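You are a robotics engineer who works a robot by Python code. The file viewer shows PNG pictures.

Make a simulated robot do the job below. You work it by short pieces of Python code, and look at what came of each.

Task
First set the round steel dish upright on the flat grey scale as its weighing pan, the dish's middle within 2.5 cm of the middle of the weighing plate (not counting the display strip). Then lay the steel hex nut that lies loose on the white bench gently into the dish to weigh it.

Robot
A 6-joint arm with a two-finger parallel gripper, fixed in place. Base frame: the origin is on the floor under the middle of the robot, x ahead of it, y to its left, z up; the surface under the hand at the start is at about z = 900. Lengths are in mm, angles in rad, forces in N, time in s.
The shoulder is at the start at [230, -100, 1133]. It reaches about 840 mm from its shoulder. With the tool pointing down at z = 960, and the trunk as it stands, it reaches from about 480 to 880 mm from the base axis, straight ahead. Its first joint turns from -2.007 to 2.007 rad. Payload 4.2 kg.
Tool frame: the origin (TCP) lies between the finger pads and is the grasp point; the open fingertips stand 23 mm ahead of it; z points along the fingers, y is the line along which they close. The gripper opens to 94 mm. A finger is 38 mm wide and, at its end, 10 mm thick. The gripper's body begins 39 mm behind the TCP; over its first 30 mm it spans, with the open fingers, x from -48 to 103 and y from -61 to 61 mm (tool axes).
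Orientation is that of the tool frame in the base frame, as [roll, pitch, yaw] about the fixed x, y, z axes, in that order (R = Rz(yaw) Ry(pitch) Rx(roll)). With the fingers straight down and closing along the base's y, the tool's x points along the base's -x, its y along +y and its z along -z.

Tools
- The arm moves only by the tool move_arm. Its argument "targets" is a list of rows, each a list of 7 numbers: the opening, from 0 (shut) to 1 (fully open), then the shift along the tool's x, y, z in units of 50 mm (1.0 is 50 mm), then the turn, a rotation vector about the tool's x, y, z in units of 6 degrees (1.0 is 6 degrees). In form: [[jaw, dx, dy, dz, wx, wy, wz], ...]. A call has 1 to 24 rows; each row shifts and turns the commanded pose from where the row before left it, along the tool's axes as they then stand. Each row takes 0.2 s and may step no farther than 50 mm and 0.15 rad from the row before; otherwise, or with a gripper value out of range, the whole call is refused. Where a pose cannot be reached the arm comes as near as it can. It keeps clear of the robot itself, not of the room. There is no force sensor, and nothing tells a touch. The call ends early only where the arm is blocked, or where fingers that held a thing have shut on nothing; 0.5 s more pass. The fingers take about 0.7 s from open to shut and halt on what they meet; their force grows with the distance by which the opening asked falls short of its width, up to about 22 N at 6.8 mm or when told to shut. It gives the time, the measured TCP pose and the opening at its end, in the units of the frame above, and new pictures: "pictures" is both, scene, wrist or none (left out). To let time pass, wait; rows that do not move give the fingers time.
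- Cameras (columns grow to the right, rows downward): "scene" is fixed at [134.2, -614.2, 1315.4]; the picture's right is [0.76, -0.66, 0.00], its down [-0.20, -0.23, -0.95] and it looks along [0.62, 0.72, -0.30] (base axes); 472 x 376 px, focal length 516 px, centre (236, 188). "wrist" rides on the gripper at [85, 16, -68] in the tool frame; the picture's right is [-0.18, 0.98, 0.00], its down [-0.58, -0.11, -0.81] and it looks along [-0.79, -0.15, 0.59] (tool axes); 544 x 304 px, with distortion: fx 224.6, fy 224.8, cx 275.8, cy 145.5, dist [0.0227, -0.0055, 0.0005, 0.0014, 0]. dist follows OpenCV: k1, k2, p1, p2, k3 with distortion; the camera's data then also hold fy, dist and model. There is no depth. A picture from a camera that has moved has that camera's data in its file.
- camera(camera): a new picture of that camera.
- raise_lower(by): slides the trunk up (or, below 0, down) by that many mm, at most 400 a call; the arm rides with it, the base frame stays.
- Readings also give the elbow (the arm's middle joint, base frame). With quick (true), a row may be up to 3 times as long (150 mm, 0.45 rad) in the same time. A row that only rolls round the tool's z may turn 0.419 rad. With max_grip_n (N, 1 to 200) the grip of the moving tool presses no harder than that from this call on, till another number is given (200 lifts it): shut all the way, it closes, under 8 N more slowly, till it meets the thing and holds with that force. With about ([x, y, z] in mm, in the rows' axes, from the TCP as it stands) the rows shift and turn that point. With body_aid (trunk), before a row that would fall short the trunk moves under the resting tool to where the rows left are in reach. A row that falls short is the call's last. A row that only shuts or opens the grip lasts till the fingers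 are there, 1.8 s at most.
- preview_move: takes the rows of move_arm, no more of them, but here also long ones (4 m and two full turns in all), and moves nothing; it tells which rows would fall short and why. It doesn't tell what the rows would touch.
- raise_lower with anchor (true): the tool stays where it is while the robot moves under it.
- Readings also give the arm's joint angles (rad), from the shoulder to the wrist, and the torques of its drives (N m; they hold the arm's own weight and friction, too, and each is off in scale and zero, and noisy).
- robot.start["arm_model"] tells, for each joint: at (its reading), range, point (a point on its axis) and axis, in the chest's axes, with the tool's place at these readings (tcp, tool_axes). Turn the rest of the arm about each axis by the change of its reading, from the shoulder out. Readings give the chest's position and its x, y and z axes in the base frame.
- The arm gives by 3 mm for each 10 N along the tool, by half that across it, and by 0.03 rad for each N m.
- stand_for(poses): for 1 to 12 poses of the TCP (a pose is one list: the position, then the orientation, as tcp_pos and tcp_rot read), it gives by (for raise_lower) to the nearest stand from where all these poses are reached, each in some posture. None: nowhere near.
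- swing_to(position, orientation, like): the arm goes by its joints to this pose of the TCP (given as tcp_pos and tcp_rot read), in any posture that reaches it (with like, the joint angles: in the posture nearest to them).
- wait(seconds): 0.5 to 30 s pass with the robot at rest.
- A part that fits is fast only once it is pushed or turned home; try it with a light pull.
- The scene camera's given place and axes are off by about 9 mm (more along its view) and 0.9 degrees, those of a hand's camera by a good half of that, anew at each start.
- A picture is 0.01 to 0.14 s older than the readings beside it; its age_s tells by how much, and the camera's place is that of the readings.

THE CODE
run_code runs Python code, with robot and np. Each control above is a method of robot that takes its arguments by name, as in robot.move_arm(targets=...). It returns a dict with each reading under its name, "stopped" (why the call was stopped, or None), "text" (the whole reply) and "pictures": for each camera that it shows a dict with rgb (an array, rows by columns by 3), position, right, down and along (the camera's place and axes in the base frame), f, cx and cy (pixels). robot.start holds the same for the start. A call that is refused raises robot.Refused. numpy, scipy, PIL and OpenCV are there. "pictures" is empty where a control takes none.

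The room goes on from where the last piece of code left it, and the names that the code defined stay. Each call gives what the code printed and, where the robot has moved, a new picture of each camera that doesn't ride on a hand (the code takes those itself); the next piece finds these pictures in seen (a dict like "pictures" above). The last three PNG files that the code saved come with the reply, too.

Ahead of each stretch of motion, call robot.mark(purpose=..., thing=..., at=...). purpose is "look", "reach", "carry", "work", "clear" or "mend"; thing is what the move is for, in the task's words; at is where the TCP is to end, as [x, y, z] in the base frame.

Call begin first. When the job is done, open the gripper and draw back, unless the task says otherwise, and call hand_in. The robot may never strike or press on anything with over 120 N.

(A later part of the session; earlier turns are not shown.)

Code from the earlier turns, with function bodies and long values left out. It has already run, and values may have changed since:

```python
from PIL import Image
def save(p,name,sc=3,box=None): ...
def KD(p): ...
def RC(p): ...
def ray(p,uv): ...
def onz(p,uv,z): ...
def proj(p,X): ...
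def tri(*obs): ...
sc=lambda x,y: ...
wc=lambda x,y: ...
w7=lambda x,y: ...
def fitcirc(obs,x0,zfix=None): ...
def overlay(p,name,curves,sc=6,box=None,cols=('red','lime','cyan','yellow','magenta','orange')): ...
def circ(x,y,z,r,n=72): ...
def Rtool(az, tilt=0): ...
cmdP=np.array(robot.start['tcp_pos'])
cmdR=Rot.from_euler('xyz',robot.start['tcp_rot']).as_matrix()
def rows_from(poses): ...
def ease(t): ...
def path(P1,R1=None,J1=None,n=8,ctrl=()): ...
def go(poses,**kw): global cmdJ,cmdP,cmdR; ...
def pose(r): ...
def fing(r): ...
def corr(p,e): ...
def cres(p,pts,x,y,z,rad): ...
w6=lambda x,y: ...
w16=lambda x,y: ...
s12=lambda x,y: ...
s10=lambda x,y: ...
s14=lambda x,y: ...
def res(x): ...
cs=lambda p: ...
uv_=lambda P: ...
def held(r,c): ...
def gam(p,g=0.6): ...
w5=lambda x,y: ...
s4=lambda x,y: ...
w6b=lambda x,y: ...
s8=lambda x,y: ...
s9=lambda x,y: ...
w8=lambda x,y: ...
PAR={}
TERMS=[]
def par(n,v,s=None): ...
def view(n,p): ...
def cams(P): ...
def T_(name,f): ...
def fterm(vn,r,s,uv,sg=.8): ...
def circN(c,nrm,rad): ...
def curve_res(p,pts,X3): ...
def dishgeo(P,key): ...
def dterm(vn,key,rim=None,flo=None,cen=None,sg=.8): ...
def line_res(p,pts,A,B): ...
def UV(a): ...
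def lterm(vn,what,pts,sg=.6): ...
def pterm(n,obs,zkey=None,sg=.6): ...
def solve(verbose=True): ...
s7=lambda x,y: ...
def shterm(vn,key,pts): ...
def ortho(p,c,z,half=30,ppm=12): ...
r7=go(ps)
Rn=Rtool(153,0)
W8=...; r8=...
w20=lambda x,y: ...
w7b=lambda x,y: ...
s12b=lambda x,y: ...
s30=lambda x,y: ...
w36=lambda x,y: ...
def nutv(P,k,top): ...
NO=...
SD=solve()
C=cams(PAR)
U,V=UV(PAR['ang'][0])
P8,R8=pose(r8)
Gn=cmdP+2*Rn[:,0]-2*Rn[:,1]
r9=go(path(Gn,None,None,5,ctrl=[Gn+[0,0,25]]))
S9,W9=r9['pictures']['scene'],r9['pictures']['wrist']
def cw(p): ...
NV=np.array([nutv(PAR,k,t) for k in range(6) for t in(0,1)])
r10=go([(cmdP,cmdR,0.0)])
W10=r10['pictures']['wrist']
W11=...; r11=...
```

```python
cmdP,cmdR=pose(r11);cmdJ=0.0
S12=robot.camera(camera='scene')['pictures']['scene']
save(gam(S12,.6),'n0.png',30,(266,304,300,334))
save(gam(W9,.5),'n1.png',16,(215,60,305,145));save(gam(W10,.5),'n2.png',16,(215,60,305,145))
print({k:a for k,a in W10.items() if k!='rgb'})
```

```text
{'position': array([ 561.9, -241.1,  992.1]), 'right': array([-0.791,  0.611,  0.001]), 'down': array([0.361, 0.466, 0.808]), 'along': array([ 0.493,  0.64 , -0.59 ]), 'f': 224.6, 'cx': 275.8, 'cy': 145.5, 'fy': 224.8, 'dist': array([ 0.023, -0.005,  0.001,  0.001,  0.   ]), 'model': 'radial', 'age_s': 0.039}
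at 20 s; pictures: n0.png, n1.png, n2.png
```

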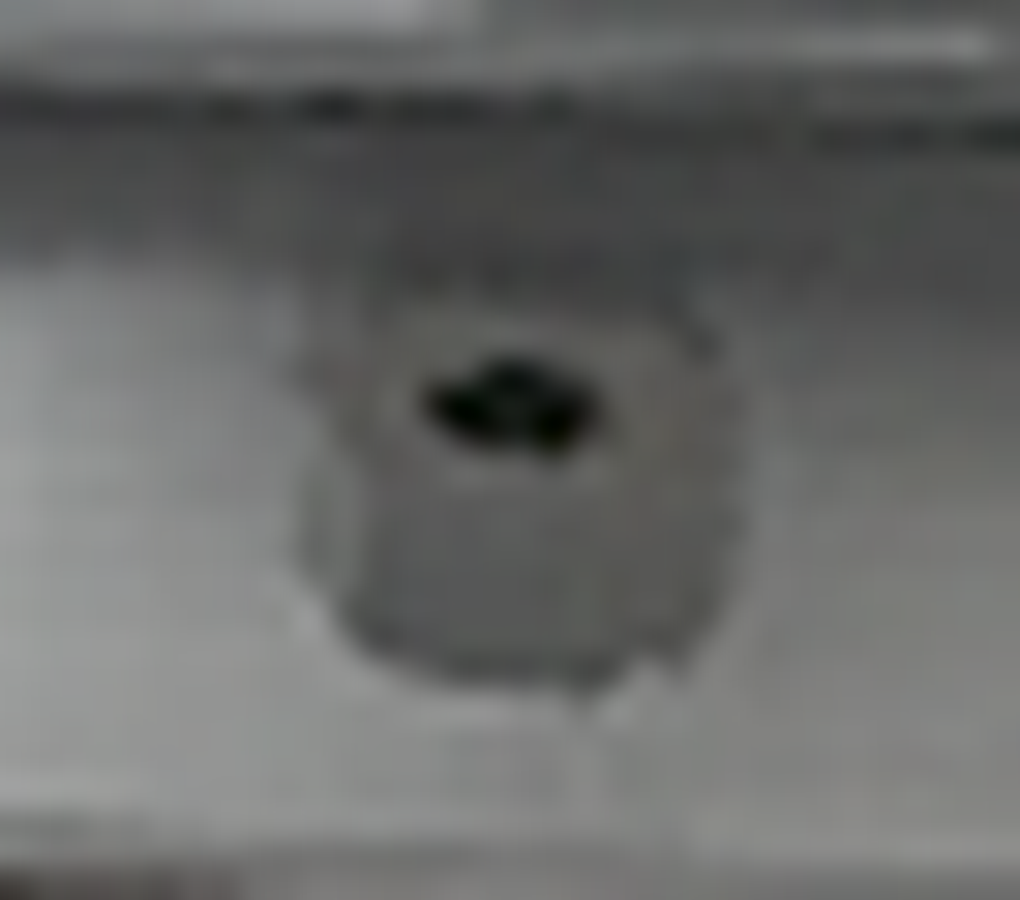

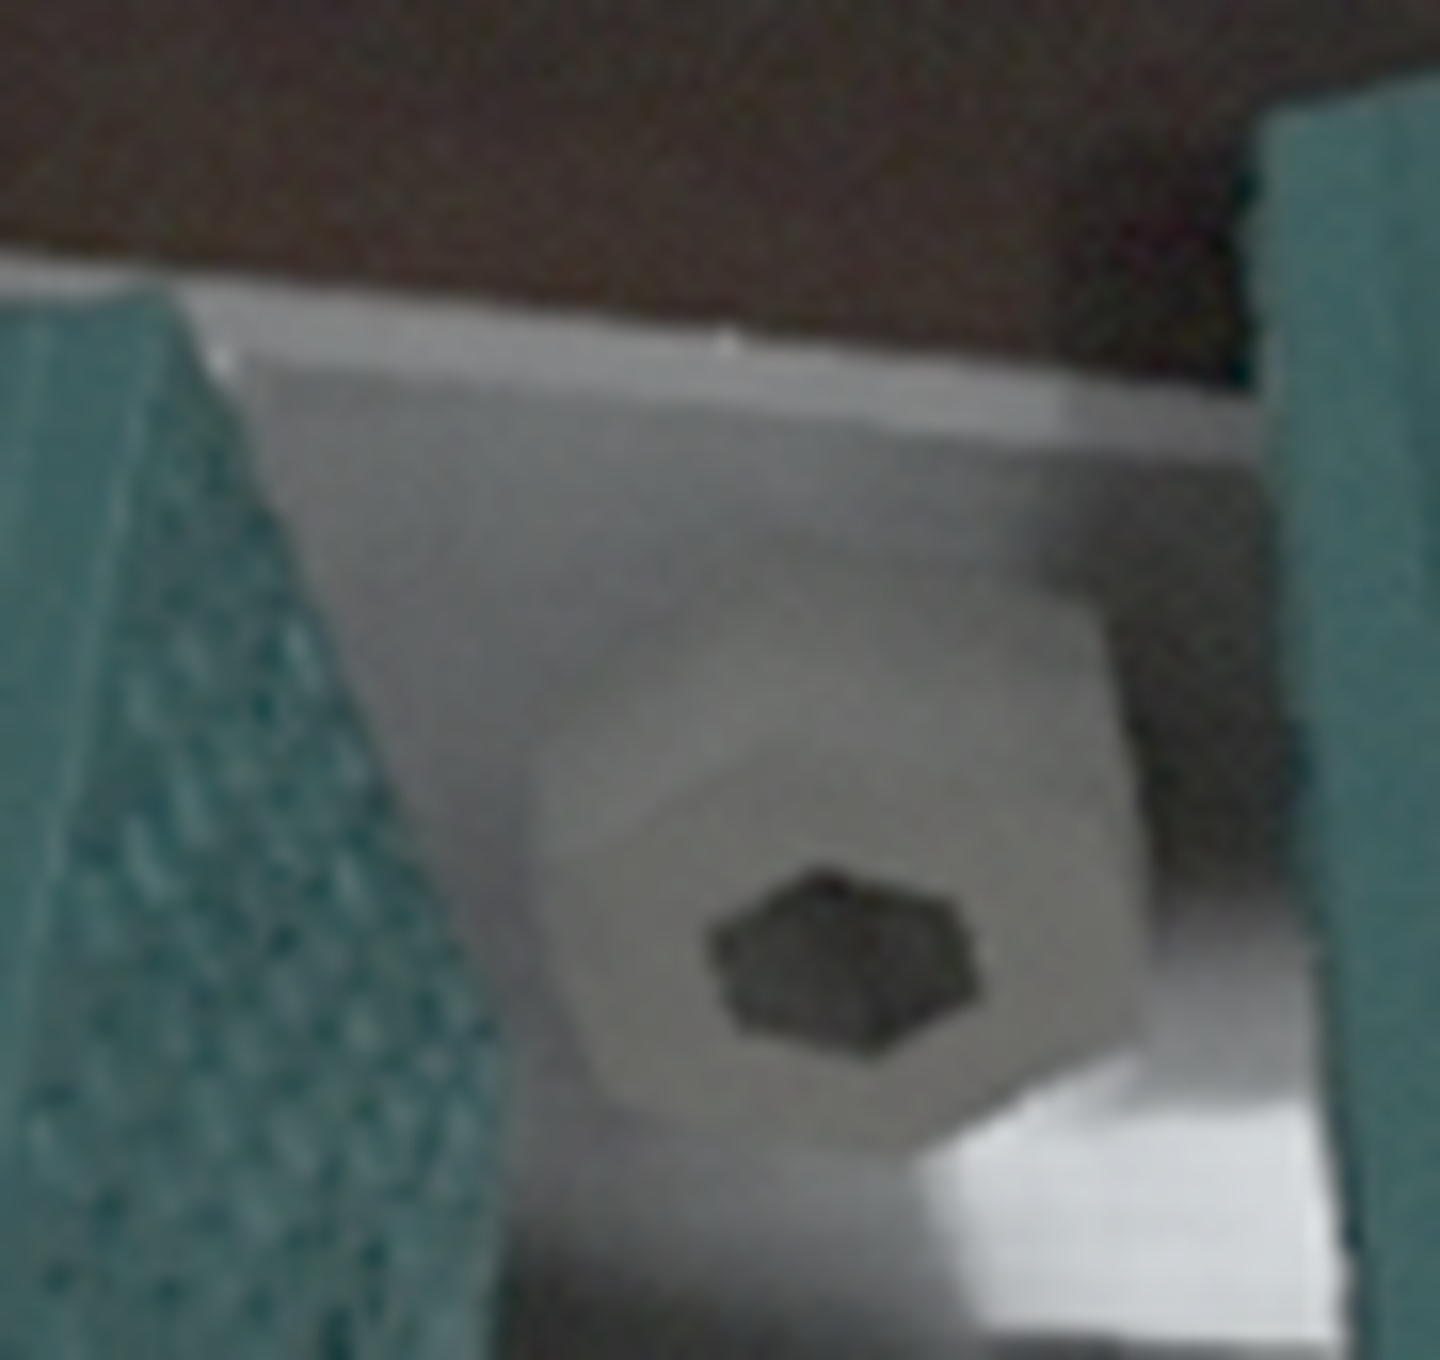

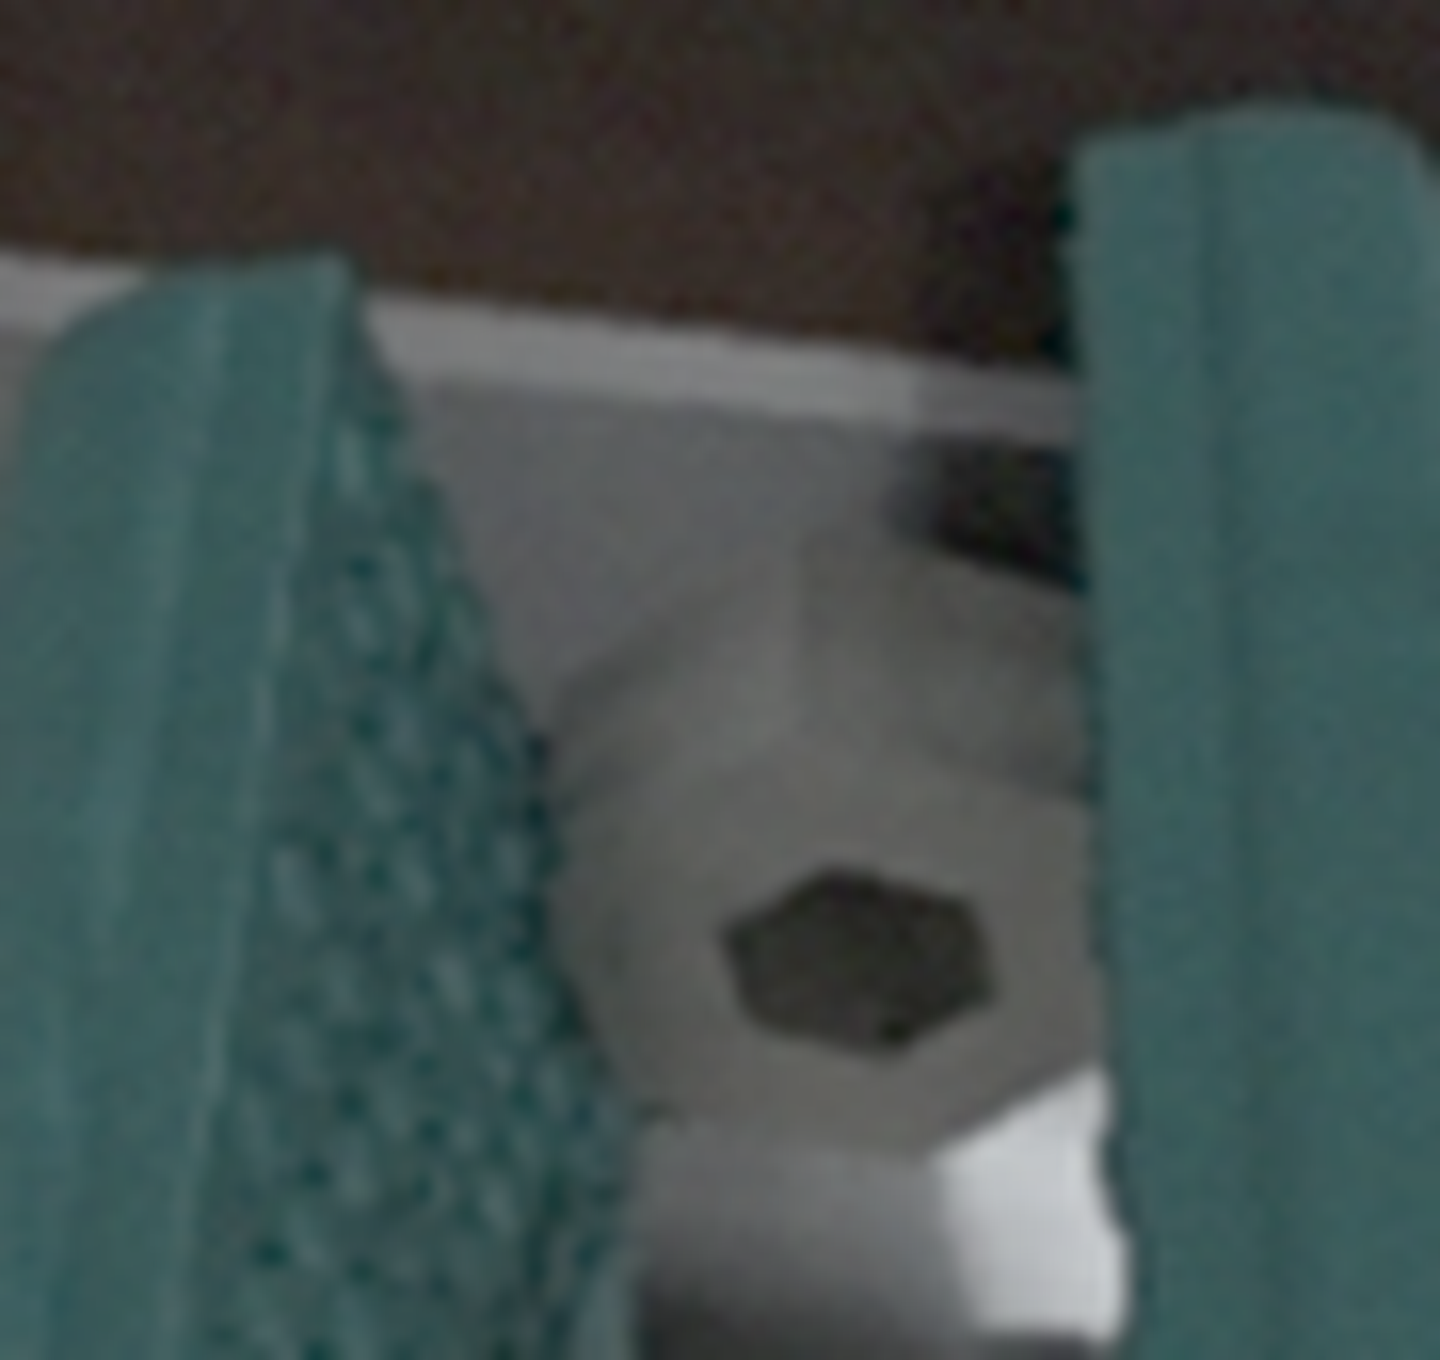

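```python
w16b=lambda x,y:(215+x/16,60+y/16)
view('W9',W9);view('W11',W11)
TERMS[:]=[t for t in TERMS if t[0] not in('frontS','frontW8')]
par('lam',2,1)
def frontlow(vn,pts):
    def f(P,C):
        U,V=UV(P['ang'][1]);A=P['bn'][0]*U+[0,0,P['zb'][0]-P['lam'][0]];return line_res(C[vn],pts,A,A+100*V)/.6
    T_('fl'+vn,f)
frontlow('S',[sc(0,888),sc(1228,953)]);frontlow('W8',[w7b(1600,182),w7b(1060,112),w20(0,20),w20(1160,165)]);frontlow('W9',[w16b(0,250),w16b(730,340),w16b(1050,372)])
lterm('W9','front',[w16b(400,375),w16b(1000,442)]);lterm('W8','front',[w7b(1600,200),w7b(1060,132)])
T_('hole',lambda P,C:np.ravel([proj(C[a],[*P['nut'][:2],P['zb'][0]+P['nut'][2]])[0]-q for a,q in[('W9',w16b(845,963)),('W8',w20(561,777)),('S',(170+763/7,180+982/7))]])/.4)
NO+= [('W9',3,1,w16b(905,1162)),('W9',4,1,w16b(1150,1040)),('W9',2,1,w16b(605,1110)),('W9',1,1,w16b(530,885)),('W9',5,0,w16b(1100,605))]
fterm('W9',r9,(1,-1),w16b(170,280));fterm('W9',r9,(-1,-1),w16b(508,1045));fterm('W9',r9,(1,1),w16b(1258,112));fterm('S',r9,(1,1),(225+48.2,260+76.8));fterm('S',r9,(1,-1),(225+70.5,260+73))
T_('disp11',lambda P,C:np.ravel([proj(C['W11'],np.r_[P[n],P['zs']])[0]-wc(*q) for n,q in[('d1',(976,145)),('d2',(950,228)),('d3',(731,202)),('d4',(731,116)),('tare',(629,146))]])/.6)
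lterm('W11','left',[wc(1160,198),wc(1008,440)]);lterm('W11','right',[wc(505,125),wc(588,440)]);lterm('W11','bright',[wc(80,0),wc(477,578)])
dterm('W11','D7',[wc(*q) for q in[(577,492),(600,438),(660,402),(620,555),(880,396),(960,420),(1005,460),(1017,498),(1003,535)]])
SD=solve()
for k in('fin','dish','zs','zb','nut','D7','sc','bn','ang','lam','vW9','vW8'):print(k,PAR[k],SD[k])
C=cams(PAR);U,V=UV(PAR['ang'][0]);zt=PAR['zb'][0]+PAR['nut'][2]
print('dish uv',PAR['D7'][:3]@U,PAR['D7'][:3]@V)
N2=onz(C['S'],(266+512/30,304+405/30),zt);N1=onz(C['S'],(170+763/7,180+982/7),zt);print(N1,N2,N2@U,N2@V)
for z in(911,913,915,917):print(z,onz(C['W8'],w7b(850,595),z)@U,onz(C['W9'],(160+700/6,20+820/6),z)@U,onz(C['W11'],wc(950,80),z)@U,onz(C['W0'],w7(266,310),z)@U)
print('base',onz(C['W8'],w7b(850,518),899)@U,onz(C['W11'],wc(1000,68),899)@U)
Image.fromarray(ortho(gam(dict(C['S'],rgb=S12['rgb']),.6),N2,zt)).save('n0.png')
```

```text
rms 0.5427948805051512 [('fingS', 1.5), ('rimW1', 1.6), ('leftW5', 1.6), ('leftW8', 1.7), ('fingS', 2.0), ('flS', 1.8), ('rimW11', 2.0)]
fin [-0.503  0.865  0.164] [0.187 0.17  0.636]
dish [930.643  49.606 940.396  74.97  910.591  63.1  ] [0.764 0.456 0.838 0.331 0.908 0.395]
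zs [916.075] [0.746]
zb [898.041] [0.847]
nut [ 619.65  -165.788    9.319   11.071  242.5  ] [0.403 0.466 0.295 0.123 0.563]
D7 [725.875 -38.258 927.881   0.009   0.035] [0.938 1.024 1.063 0.097 0.096]
sc [ 351.349  570.007 -624.592 -455.983] [1.962 2.099 1.282 1.378]
bn [ 306.163 -718.723] [1.303 1.208]
ang [45.134 44.935] [0.176 0.12 ]
lam [3.072] [0.352]
vW9 [ 0.206  0.388  0.037 -0.068  0.034 -0.01 ] [0.208 0.214 0.285 0.073 0.073 0.078]
vW8 [-0.213  0.243 -0.144 -0.041 -0.035 -0.01 ] [0.213 0.219 0.267 0.069 0.067 0.076]
dish uv 484.95571228523534 -541.4568363128328
[ 619.635 -165.786  907.36 ] [ 629.618 -164.351  907.36 ] 327.68170999307614 -562.1870772637767
911 350.5056888482559 349.58308780651265 351.17196729784496 351.50128922058343
913 348.4188129401267 346.51093698816595 350.2331105504283 351.4137262427372
915 346.3319370319976 343.43878616981925 349.29425380301177 351.32616326489097
917 344.24506112386837 340.36663535147255 348.3553970555952 351.2386002870448
base 350.9317208839606 352.3459647814065
at 20 s; pictures: n0.png
```

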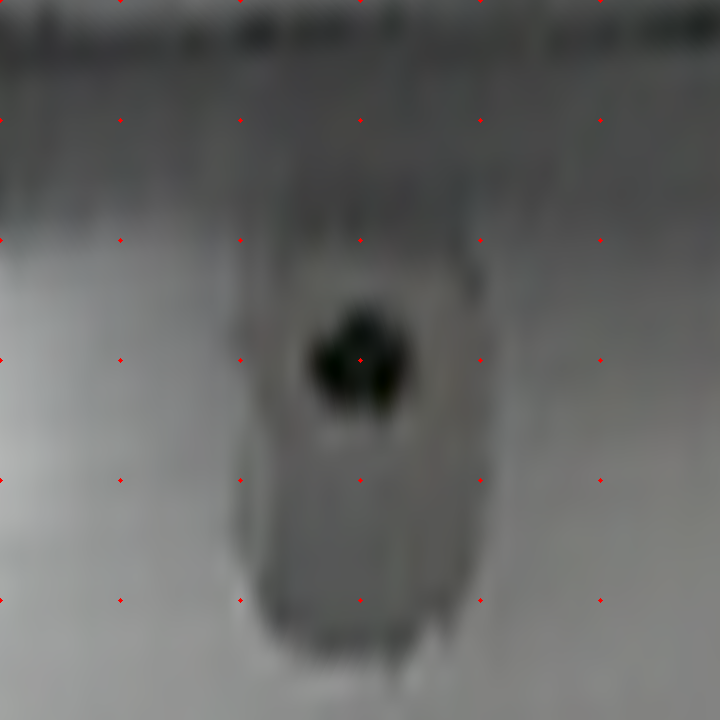

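```python
Gn=np.r_[N2[:2],921]+5*Rn[:,0]
robot.mark(purpose='mend',thing='steel hex nut',at=[float(a) for a in Gn])
r13=go(path(Gn+[0,0,27],Rn,0.31,6,ctrl=[Gn+[0,0,70]]))
S13,W13=r13['pictures']['scene'],r13['pictures']['wrist']
save(gam(W13,.7),'w13.png');save(gam(W13,.55),'n0.png',16,(225,45,305,125))
```

```text
clock: 21.3
tcp_pos: [627.9, -168.2, 949.7]
tcp_rot: [3.139, 0.002, -2.043]
gripper_width: 30.0
joint angles: [0.175, 0.642, 0.0, 2.059, -0.003, 0.442, -1.272]
joint torques: [0.06, -13.12, -0.05, -3.56, -0.01, 0.06, 0.0]
elbow: [466.7, -138.2, 1390.9]
joints allow a turn about the tool's z of: [4.189, -1.745]
trunk travel left (down, up): [-728.0, 262.0]
chest position: [231.2, -0.7, 1133.0]
chest axes: [[1.0, 0.0, -0.0001], [0.0, 1.0, 0.0001], [0.0001, -0.0001, 1.0]]
stopped None cmd [ 627.348 -168.806  948.   ] err [0.552 0.606 1.7  ] roterr [ 0.003  0.001 -0.001]
at 21 s; pictures: scene, w13.png, n0.png
```

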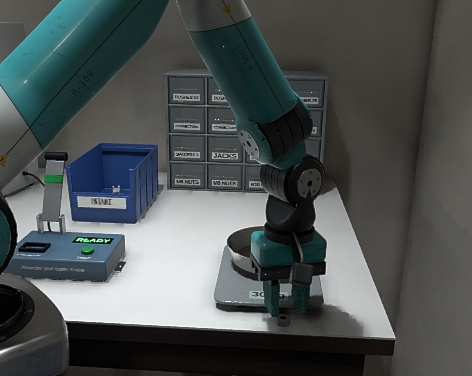

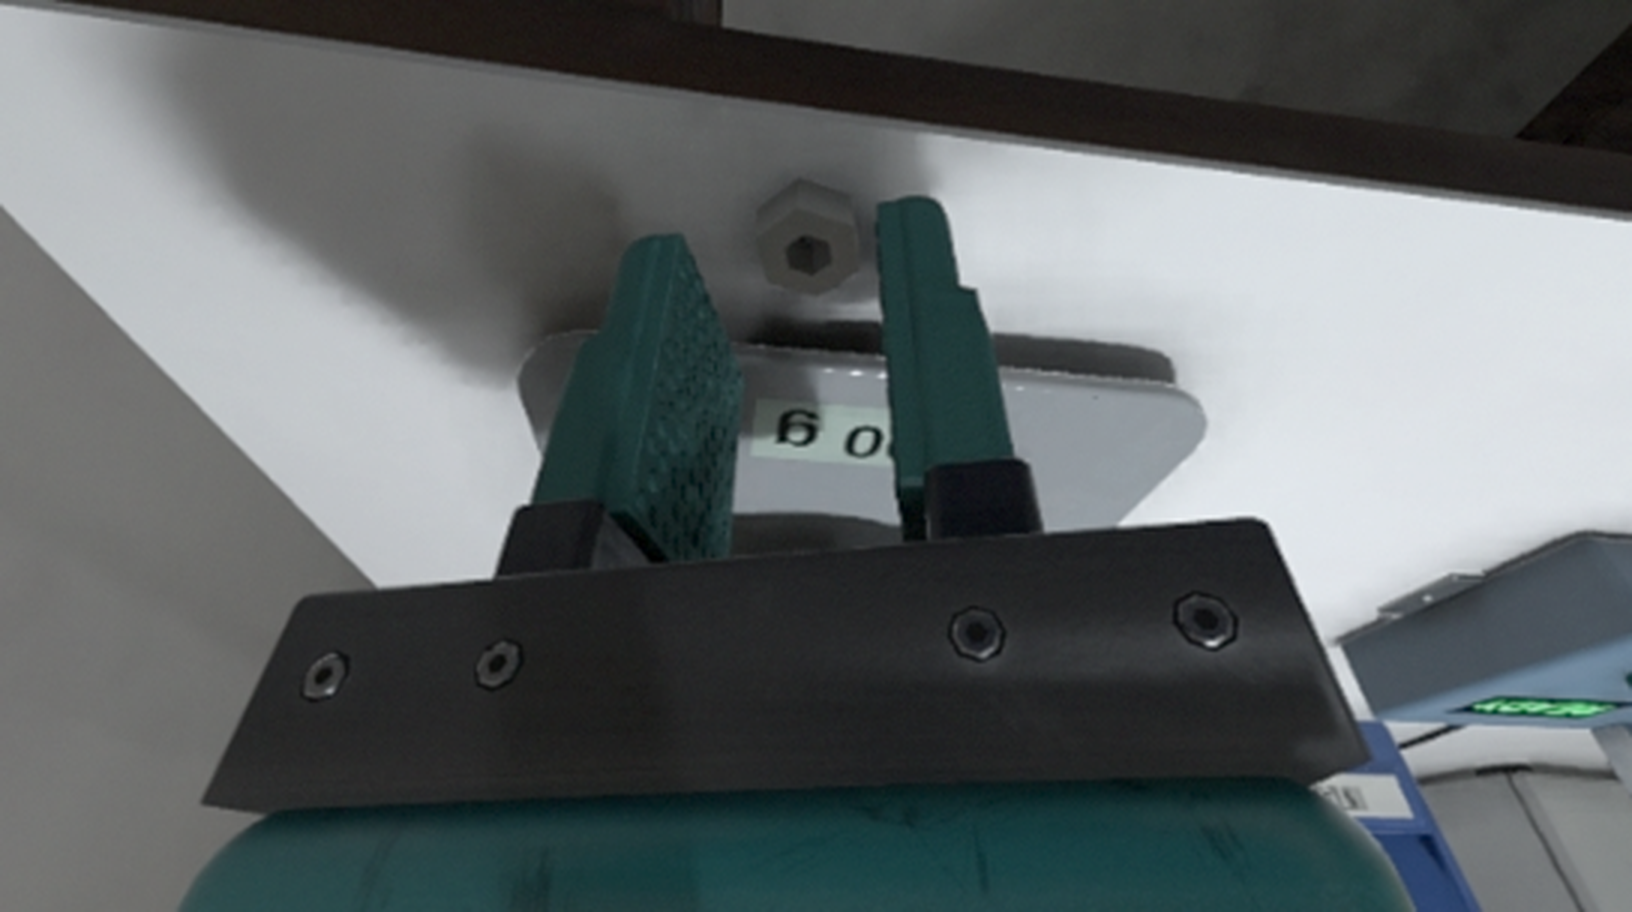

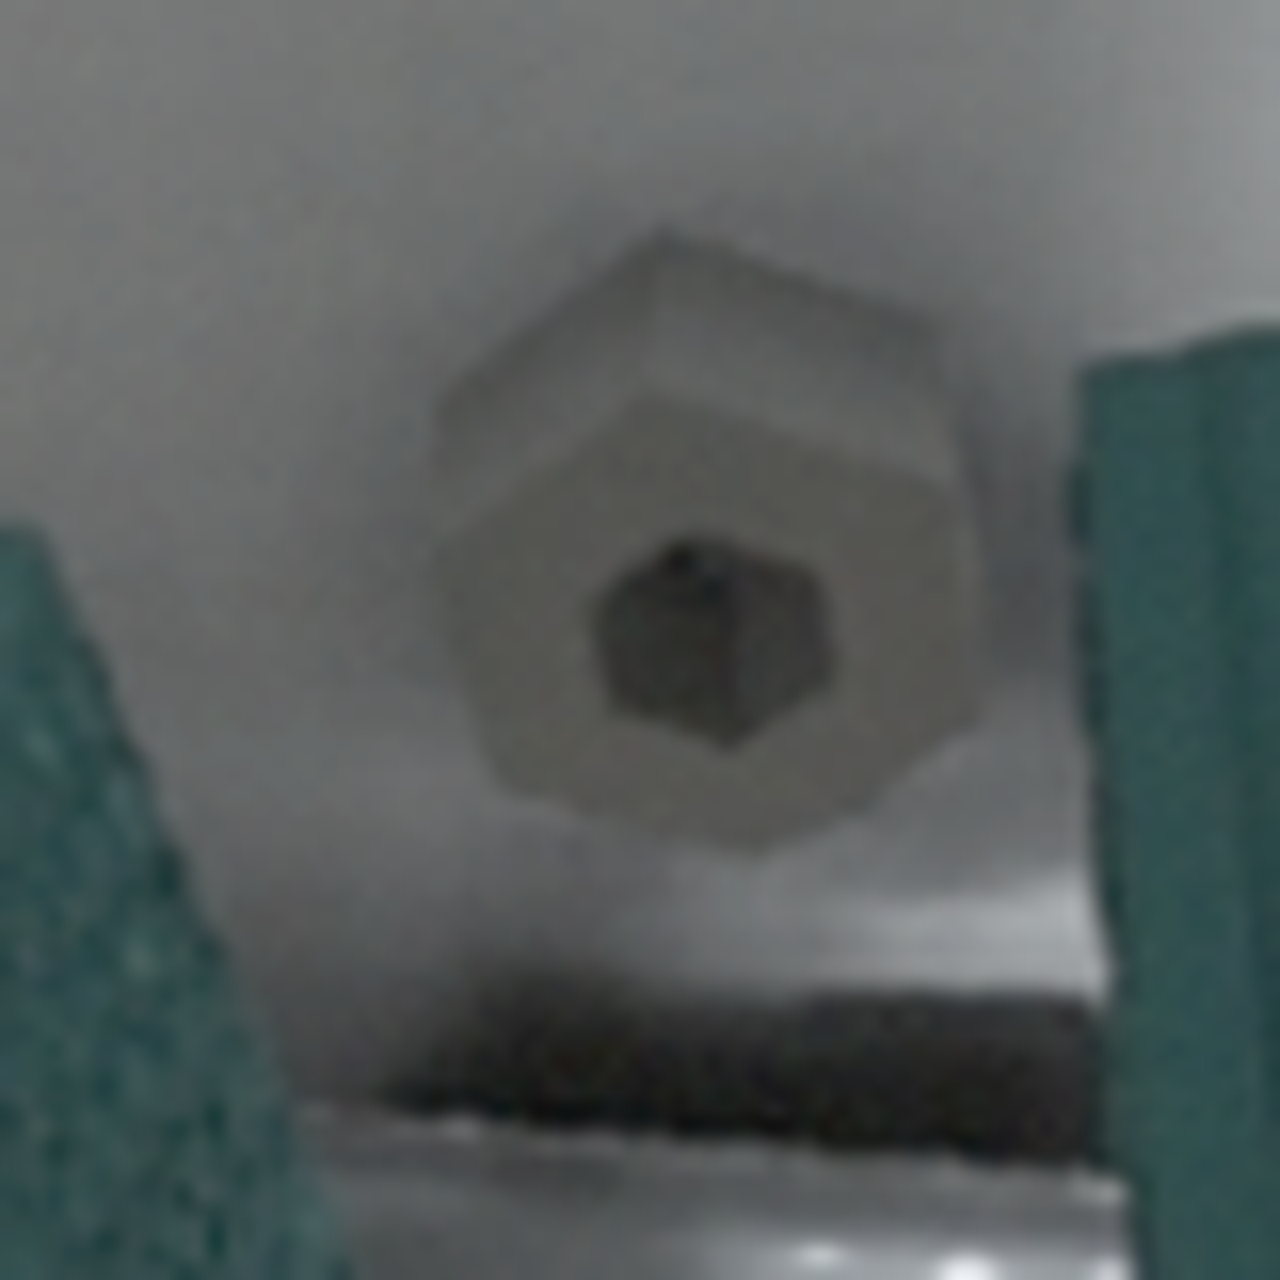

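```python
w16c=lambda x,y:(225+x/16,45+y/16)
N3=onz(cw(W13),w16c(713,640),zt);a_,b_=onz(cw(W13),w16c(655,385),zt),onz(cw(W13),w16c(762,860),zt)
P13,R13=pose(r13);loc=R13.T@(N3-P13);print(N3,loc,np.degrees(np.arctan2(*(a_-b_)[[1,0]]))%360)
um=(P13+R13@[-19,-25,23])@U;print('finger u',um)
sh=loc[1]*Rn[:,1];um+=sh@U;sh=sh+max(0,um-348.3)/.95*Rn[:,0];print(sh)
Gn=cmdP+sh;Gn[2]=919.3
robot.mark(purpose='mend',thing='steel hex nut',at=[float(a) for a in Gn])
r14=go(path(Gn,None,None,5,ctrl=[Gn+[0,0,22]]))
S14,W14=r14['pictures']['scene'],r14['pictures']['wrist']
overlay(gam(cw(W14),.6),'w14.png',[N3[None],fing(r14)],6,(160,20,420,190));save(gam(S14,.7),'s14.png',10,(225,260,340,350))
```

```text
[ 629.253 -164.186  907.36 ] [-4.105  0.511 42.35 ] 242.1541664342329
finger u 349.5041661042713
[-0.956 -0.75   0.   ]
clock: 22.6
tcp_pos: [627.3, -170.3, 924.3]
tcp_rot: [-3.141, 0.002, -2.041]
gripper_width: 29.7
joint angles: [0.175, 0.709, 0.0, 2.058, -0.002, 0.375, -1.272]
joint torques: [-0.43, -10.67, 0.01, -2.26, 0.04, 0.12, 0.0]
elbow: [479.2, -143.7, 1376.2]
joints allow a turn about the tool's z of: [4.189, -1.745]
trunk travel left (down, up): [-728.0, 262.0]
chest position: [230.9, -0.6, 1133.3]
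chest axes: [[1.0, 0.0, 0.0002], [0.0, 1.0, 0.0], [-0.0002, 0.0, 1.0]]
stopped None cmd [ 626.392 -169.557  919.3  ] err [ 0.908 -0.743  5.   ] roterr [ 0.002 -0.001  0.001]
at 23 s; pictures: scene, w14.png, s14.png
```

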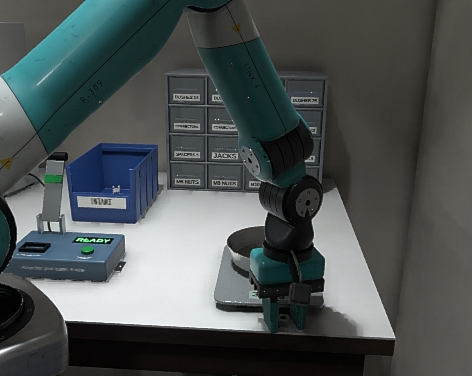

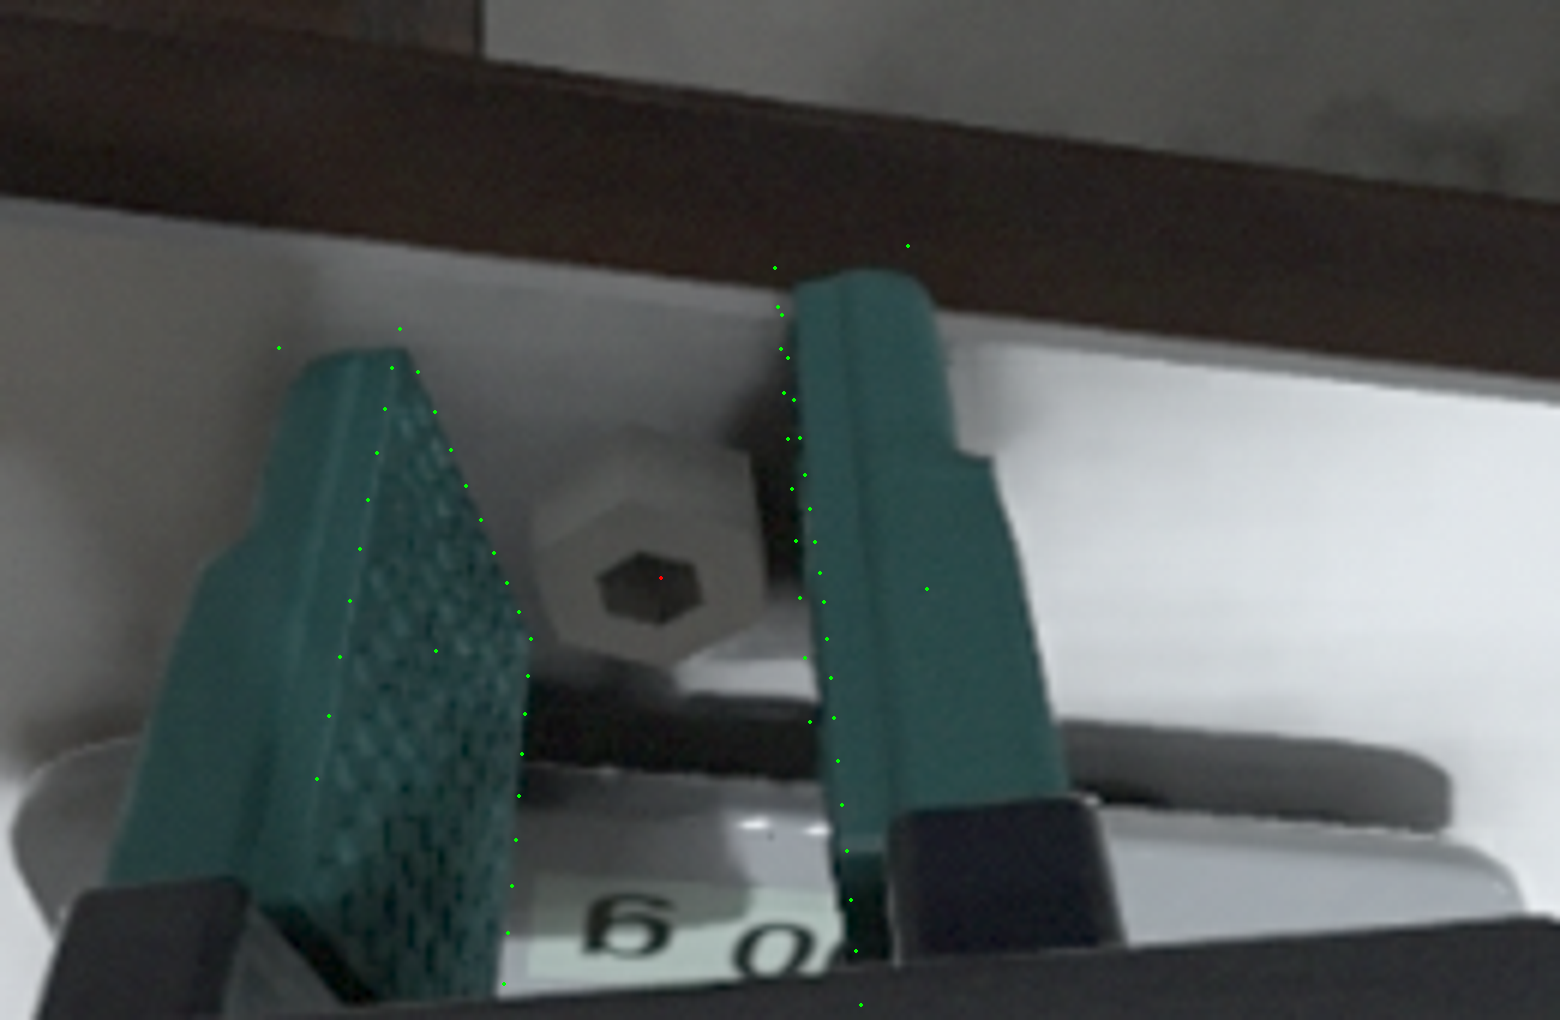

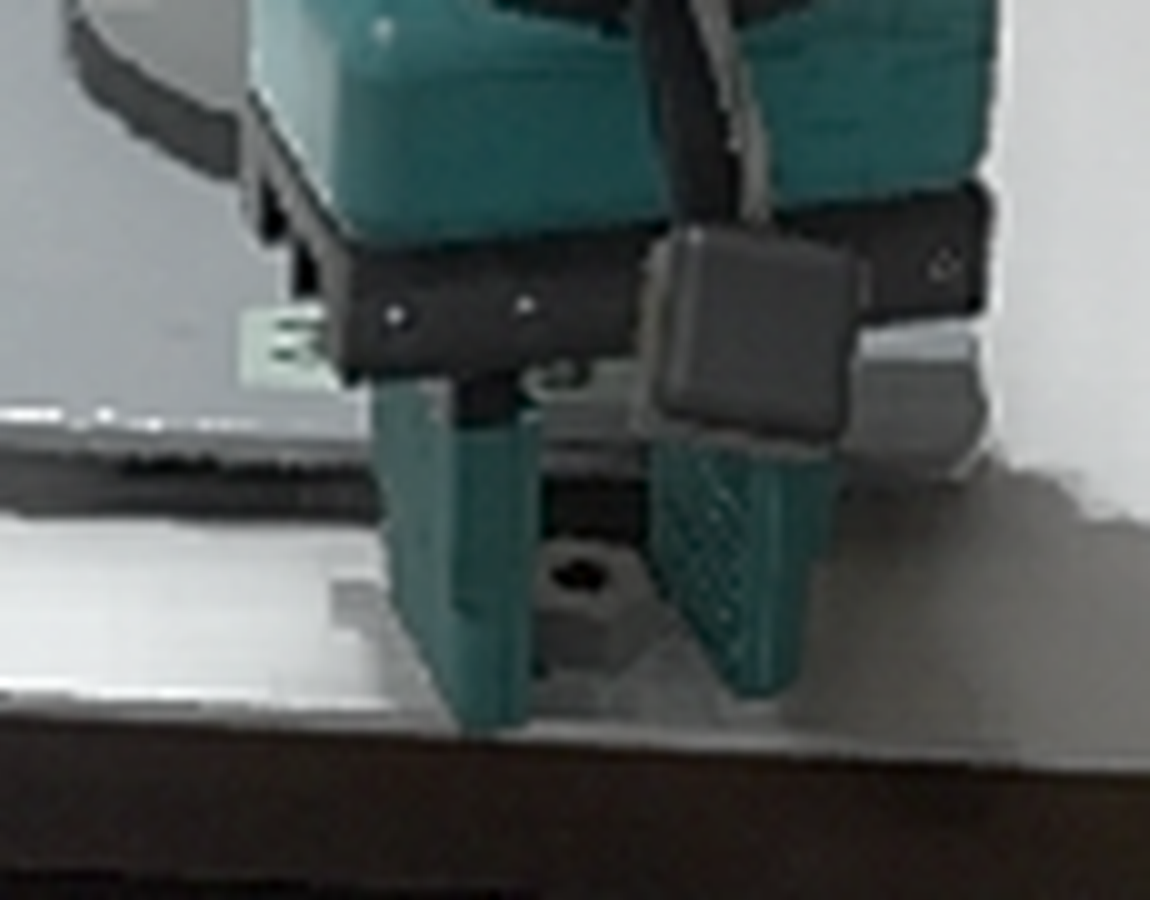

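```python
robot.mark(purpose='mend',thing='steel hex nut',at=[float(cmdP[0]),float(cmdP[1]),929.])
Pg=cmdP.copy();Pg[2]=922.2
r15=go([(Pg,cmdR,cmdJ),(Pg,cmdR,0.0)],max_grip_n=10)
W15=r15['pictures']['wrist']
r16=go(path(Pg+[0,0,7],None,0.0,4))
W16=r16['pictures']['wrist']
def strip(ps,name,box=(225,65,305,145),sc=9):
    Image.fromarray(np.hstack([np.array(Image.fromarray(gam(p,.55)['rgb'].astype(np.uint8)).crop(box).resize(((box[2]-box[0])*sc,(box[3]-box[1])*sc),Image.BICUBIC)) for p in ps])).save(name)
strip([W15,W16],'n0.png')
for p,r_ in((W14,r14),(W15,r15),(W16,r16),(W9,r9)):print(p['position'],p['position']-np.array(r_['tcp_pos']))
```

```text
clock: 23.5
tcp_pos: [626.1, -168.4, 922.4]
tcp_rot: [3.141, 0.0, -2.04]
gripper_width: 20.8
joint angles: [0.173, 0.705, 0.0, 2.061, 0.0, 0.375, -1.271]
joint torques: [0.52, -12.98, 0.04, -3.56, -0.05, 0.04, -0.02]
elbow: [479.2, -143.7, 1376.2]
joints allow a turn about the tool's z of: [4.189, -1.745]
trunk travel left (down, up): [-728.0, 262.0]
chest position: [231.2, -0.7, 1132.9]
chest axes: [[1.0, 0.0, 0.0], [0.0, 1.0, 0.0001], [0.0, -0.0001, 1.0]]
stopped None cmd [ 626.392 -169.557  922.2  ] err [-0.292  1.157  0.2  ] roterr [0.    0.001 0.002]
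clock: 24.7
tcp_pos: [625.2, -168.6, 929.2]
tcp_rot: [3.141, 0.0, -2.04]
gripper_width: 20.7
joint angles: [0.173, 0.689, 0.0, 2.061, 0.0, 0.391, -1.272]
joint torques: [0.0, -13.44, 0.03, -3.13, 0.0, -0.01, 0.01]
elbow: [477.8, -142.4, 1380.3]
joints allow a turn about the tool's z of: [4.189, -1.745]
trunk travel left (down, up): [-728.0, 262.0]
chest position: [231.2, -0.7, 1133.0]
chest axes: [[1.0, 0.0, -0.0001], [0.0, 1.0, 0.0001], [0.0001, -0.0001, 1.0]]
stopped None cmd [ 626.392 -169.557  929.2  ] err [-1.192  0.957  0.   ] roterr [0.    0.001 0.002]
[ 573.9 -237.7  993.2] [-53.4 -67.4  68.9]
[ 572.2 -237.3  991.3] [-53.9 -68.9  68.9]
[ 573.9 -236.6  999.1] [-51.3 -68.   69.9]
[ 562.  -241.   992.1] [-53.8 -69.1  69.2]
at 25 s; pictures: scene, n0.png
```

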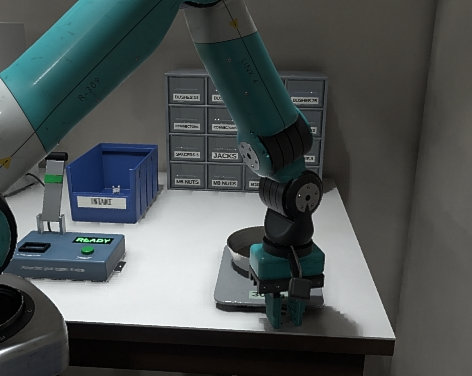

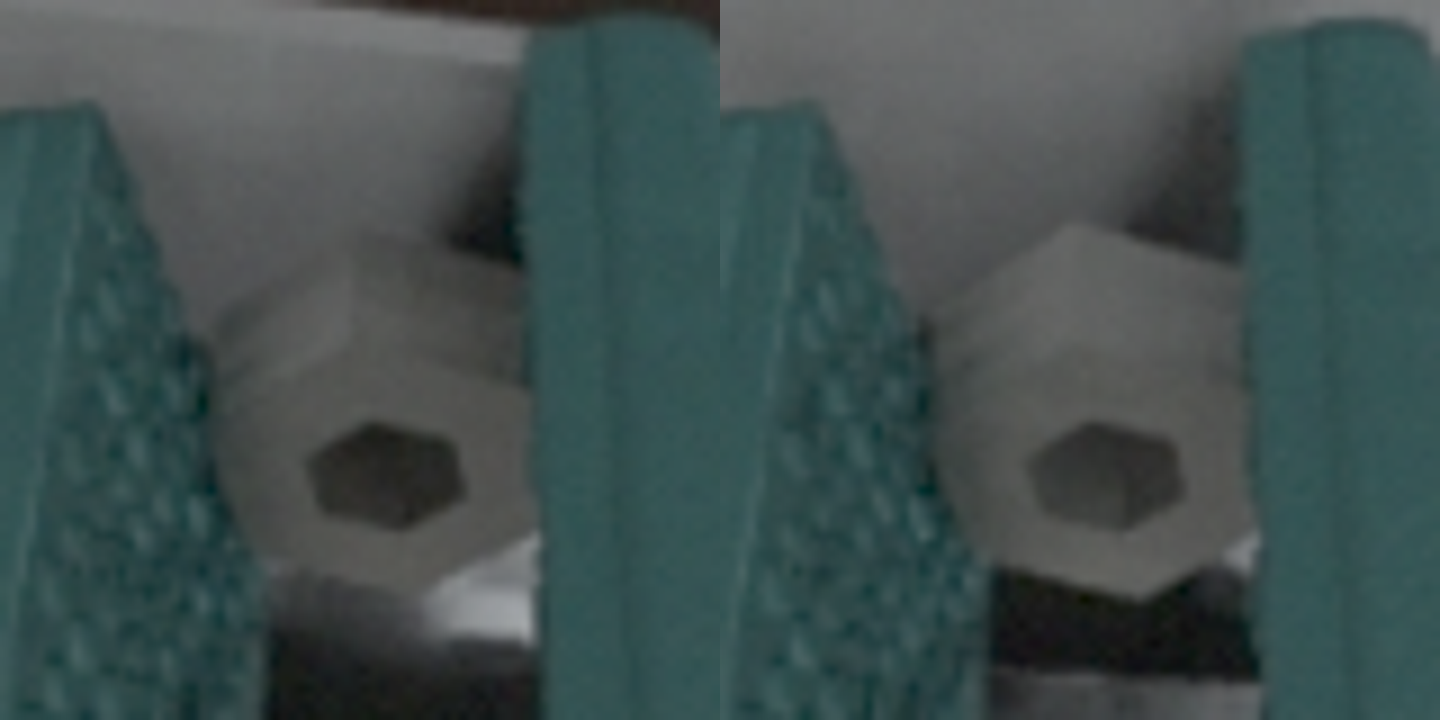

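```python
Pl=np.array([725.5,-38.3,953.3])+5*Rn[:,0]
robot.mark(purpose='carry',thing='steel hex nut',at=[float(a) for a in Pl])
ps=path(Pl,None,0.0,20,ctrl=[cmdP+[0,0,105],Pl+[0,0,80]])
print(np.array([[p@U,p[2]-23] for p,_,_ in ps]).round(0).T)
r17=go(ps)
S17,W17=r17['pictures']['scene'],r17['pictures']['wrist']
save(gam(W17,.7),'w17.png');save(S17,'s17.png',7,(170,180,350,350));strip([W16,W17],'n0.png')
```

```text
[[322. 322. 323. 324. 328. 335. 345. 359. 375. 393. 411. 429. 445. 459.
  469. 475. 478. 480. 480. 480.]
 [908. 912. 919. 929. 940. 952. 964. 975. 982. 987. 988. 986. 980. 972.
  963. 952. 943. 936. 932. 930.]]
clock: 28.9
tcp_pos: [723.2, -42.4, 955.4]
tcp_rot: [3.141, -0.001, -2.045]
gripper_width: 20.7
joint angles: [-0.117, 0.792, 0.0, 1.677, 0.0, 0.67, -0.983]
joint torques: [-0.57, -14.6, -0.03, -4.25, -0.18, -0.03, -0.03]
elbow: [503.1, -67.2, 1352.6]
joints allow a turn about the tool's z of: [3.84, -1.92]
trunk travel left (down, up): [-728.0, 262.0]
chest position: [231.1, -0.7, 1133.0]
chest axes: [[1.0, 0.0, 0.0], [0.0, 1.0, 0.0001], [0.0, -0.0001, 1.0]]
stopped None cmd [723.23  -42.755 953.3  ] err [-0.03   0.355  2.1  ] roterr [-0.001  0.001 -0.003]
at 29 s; pictures: scene, w17.png, s17.png, n0.png
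```

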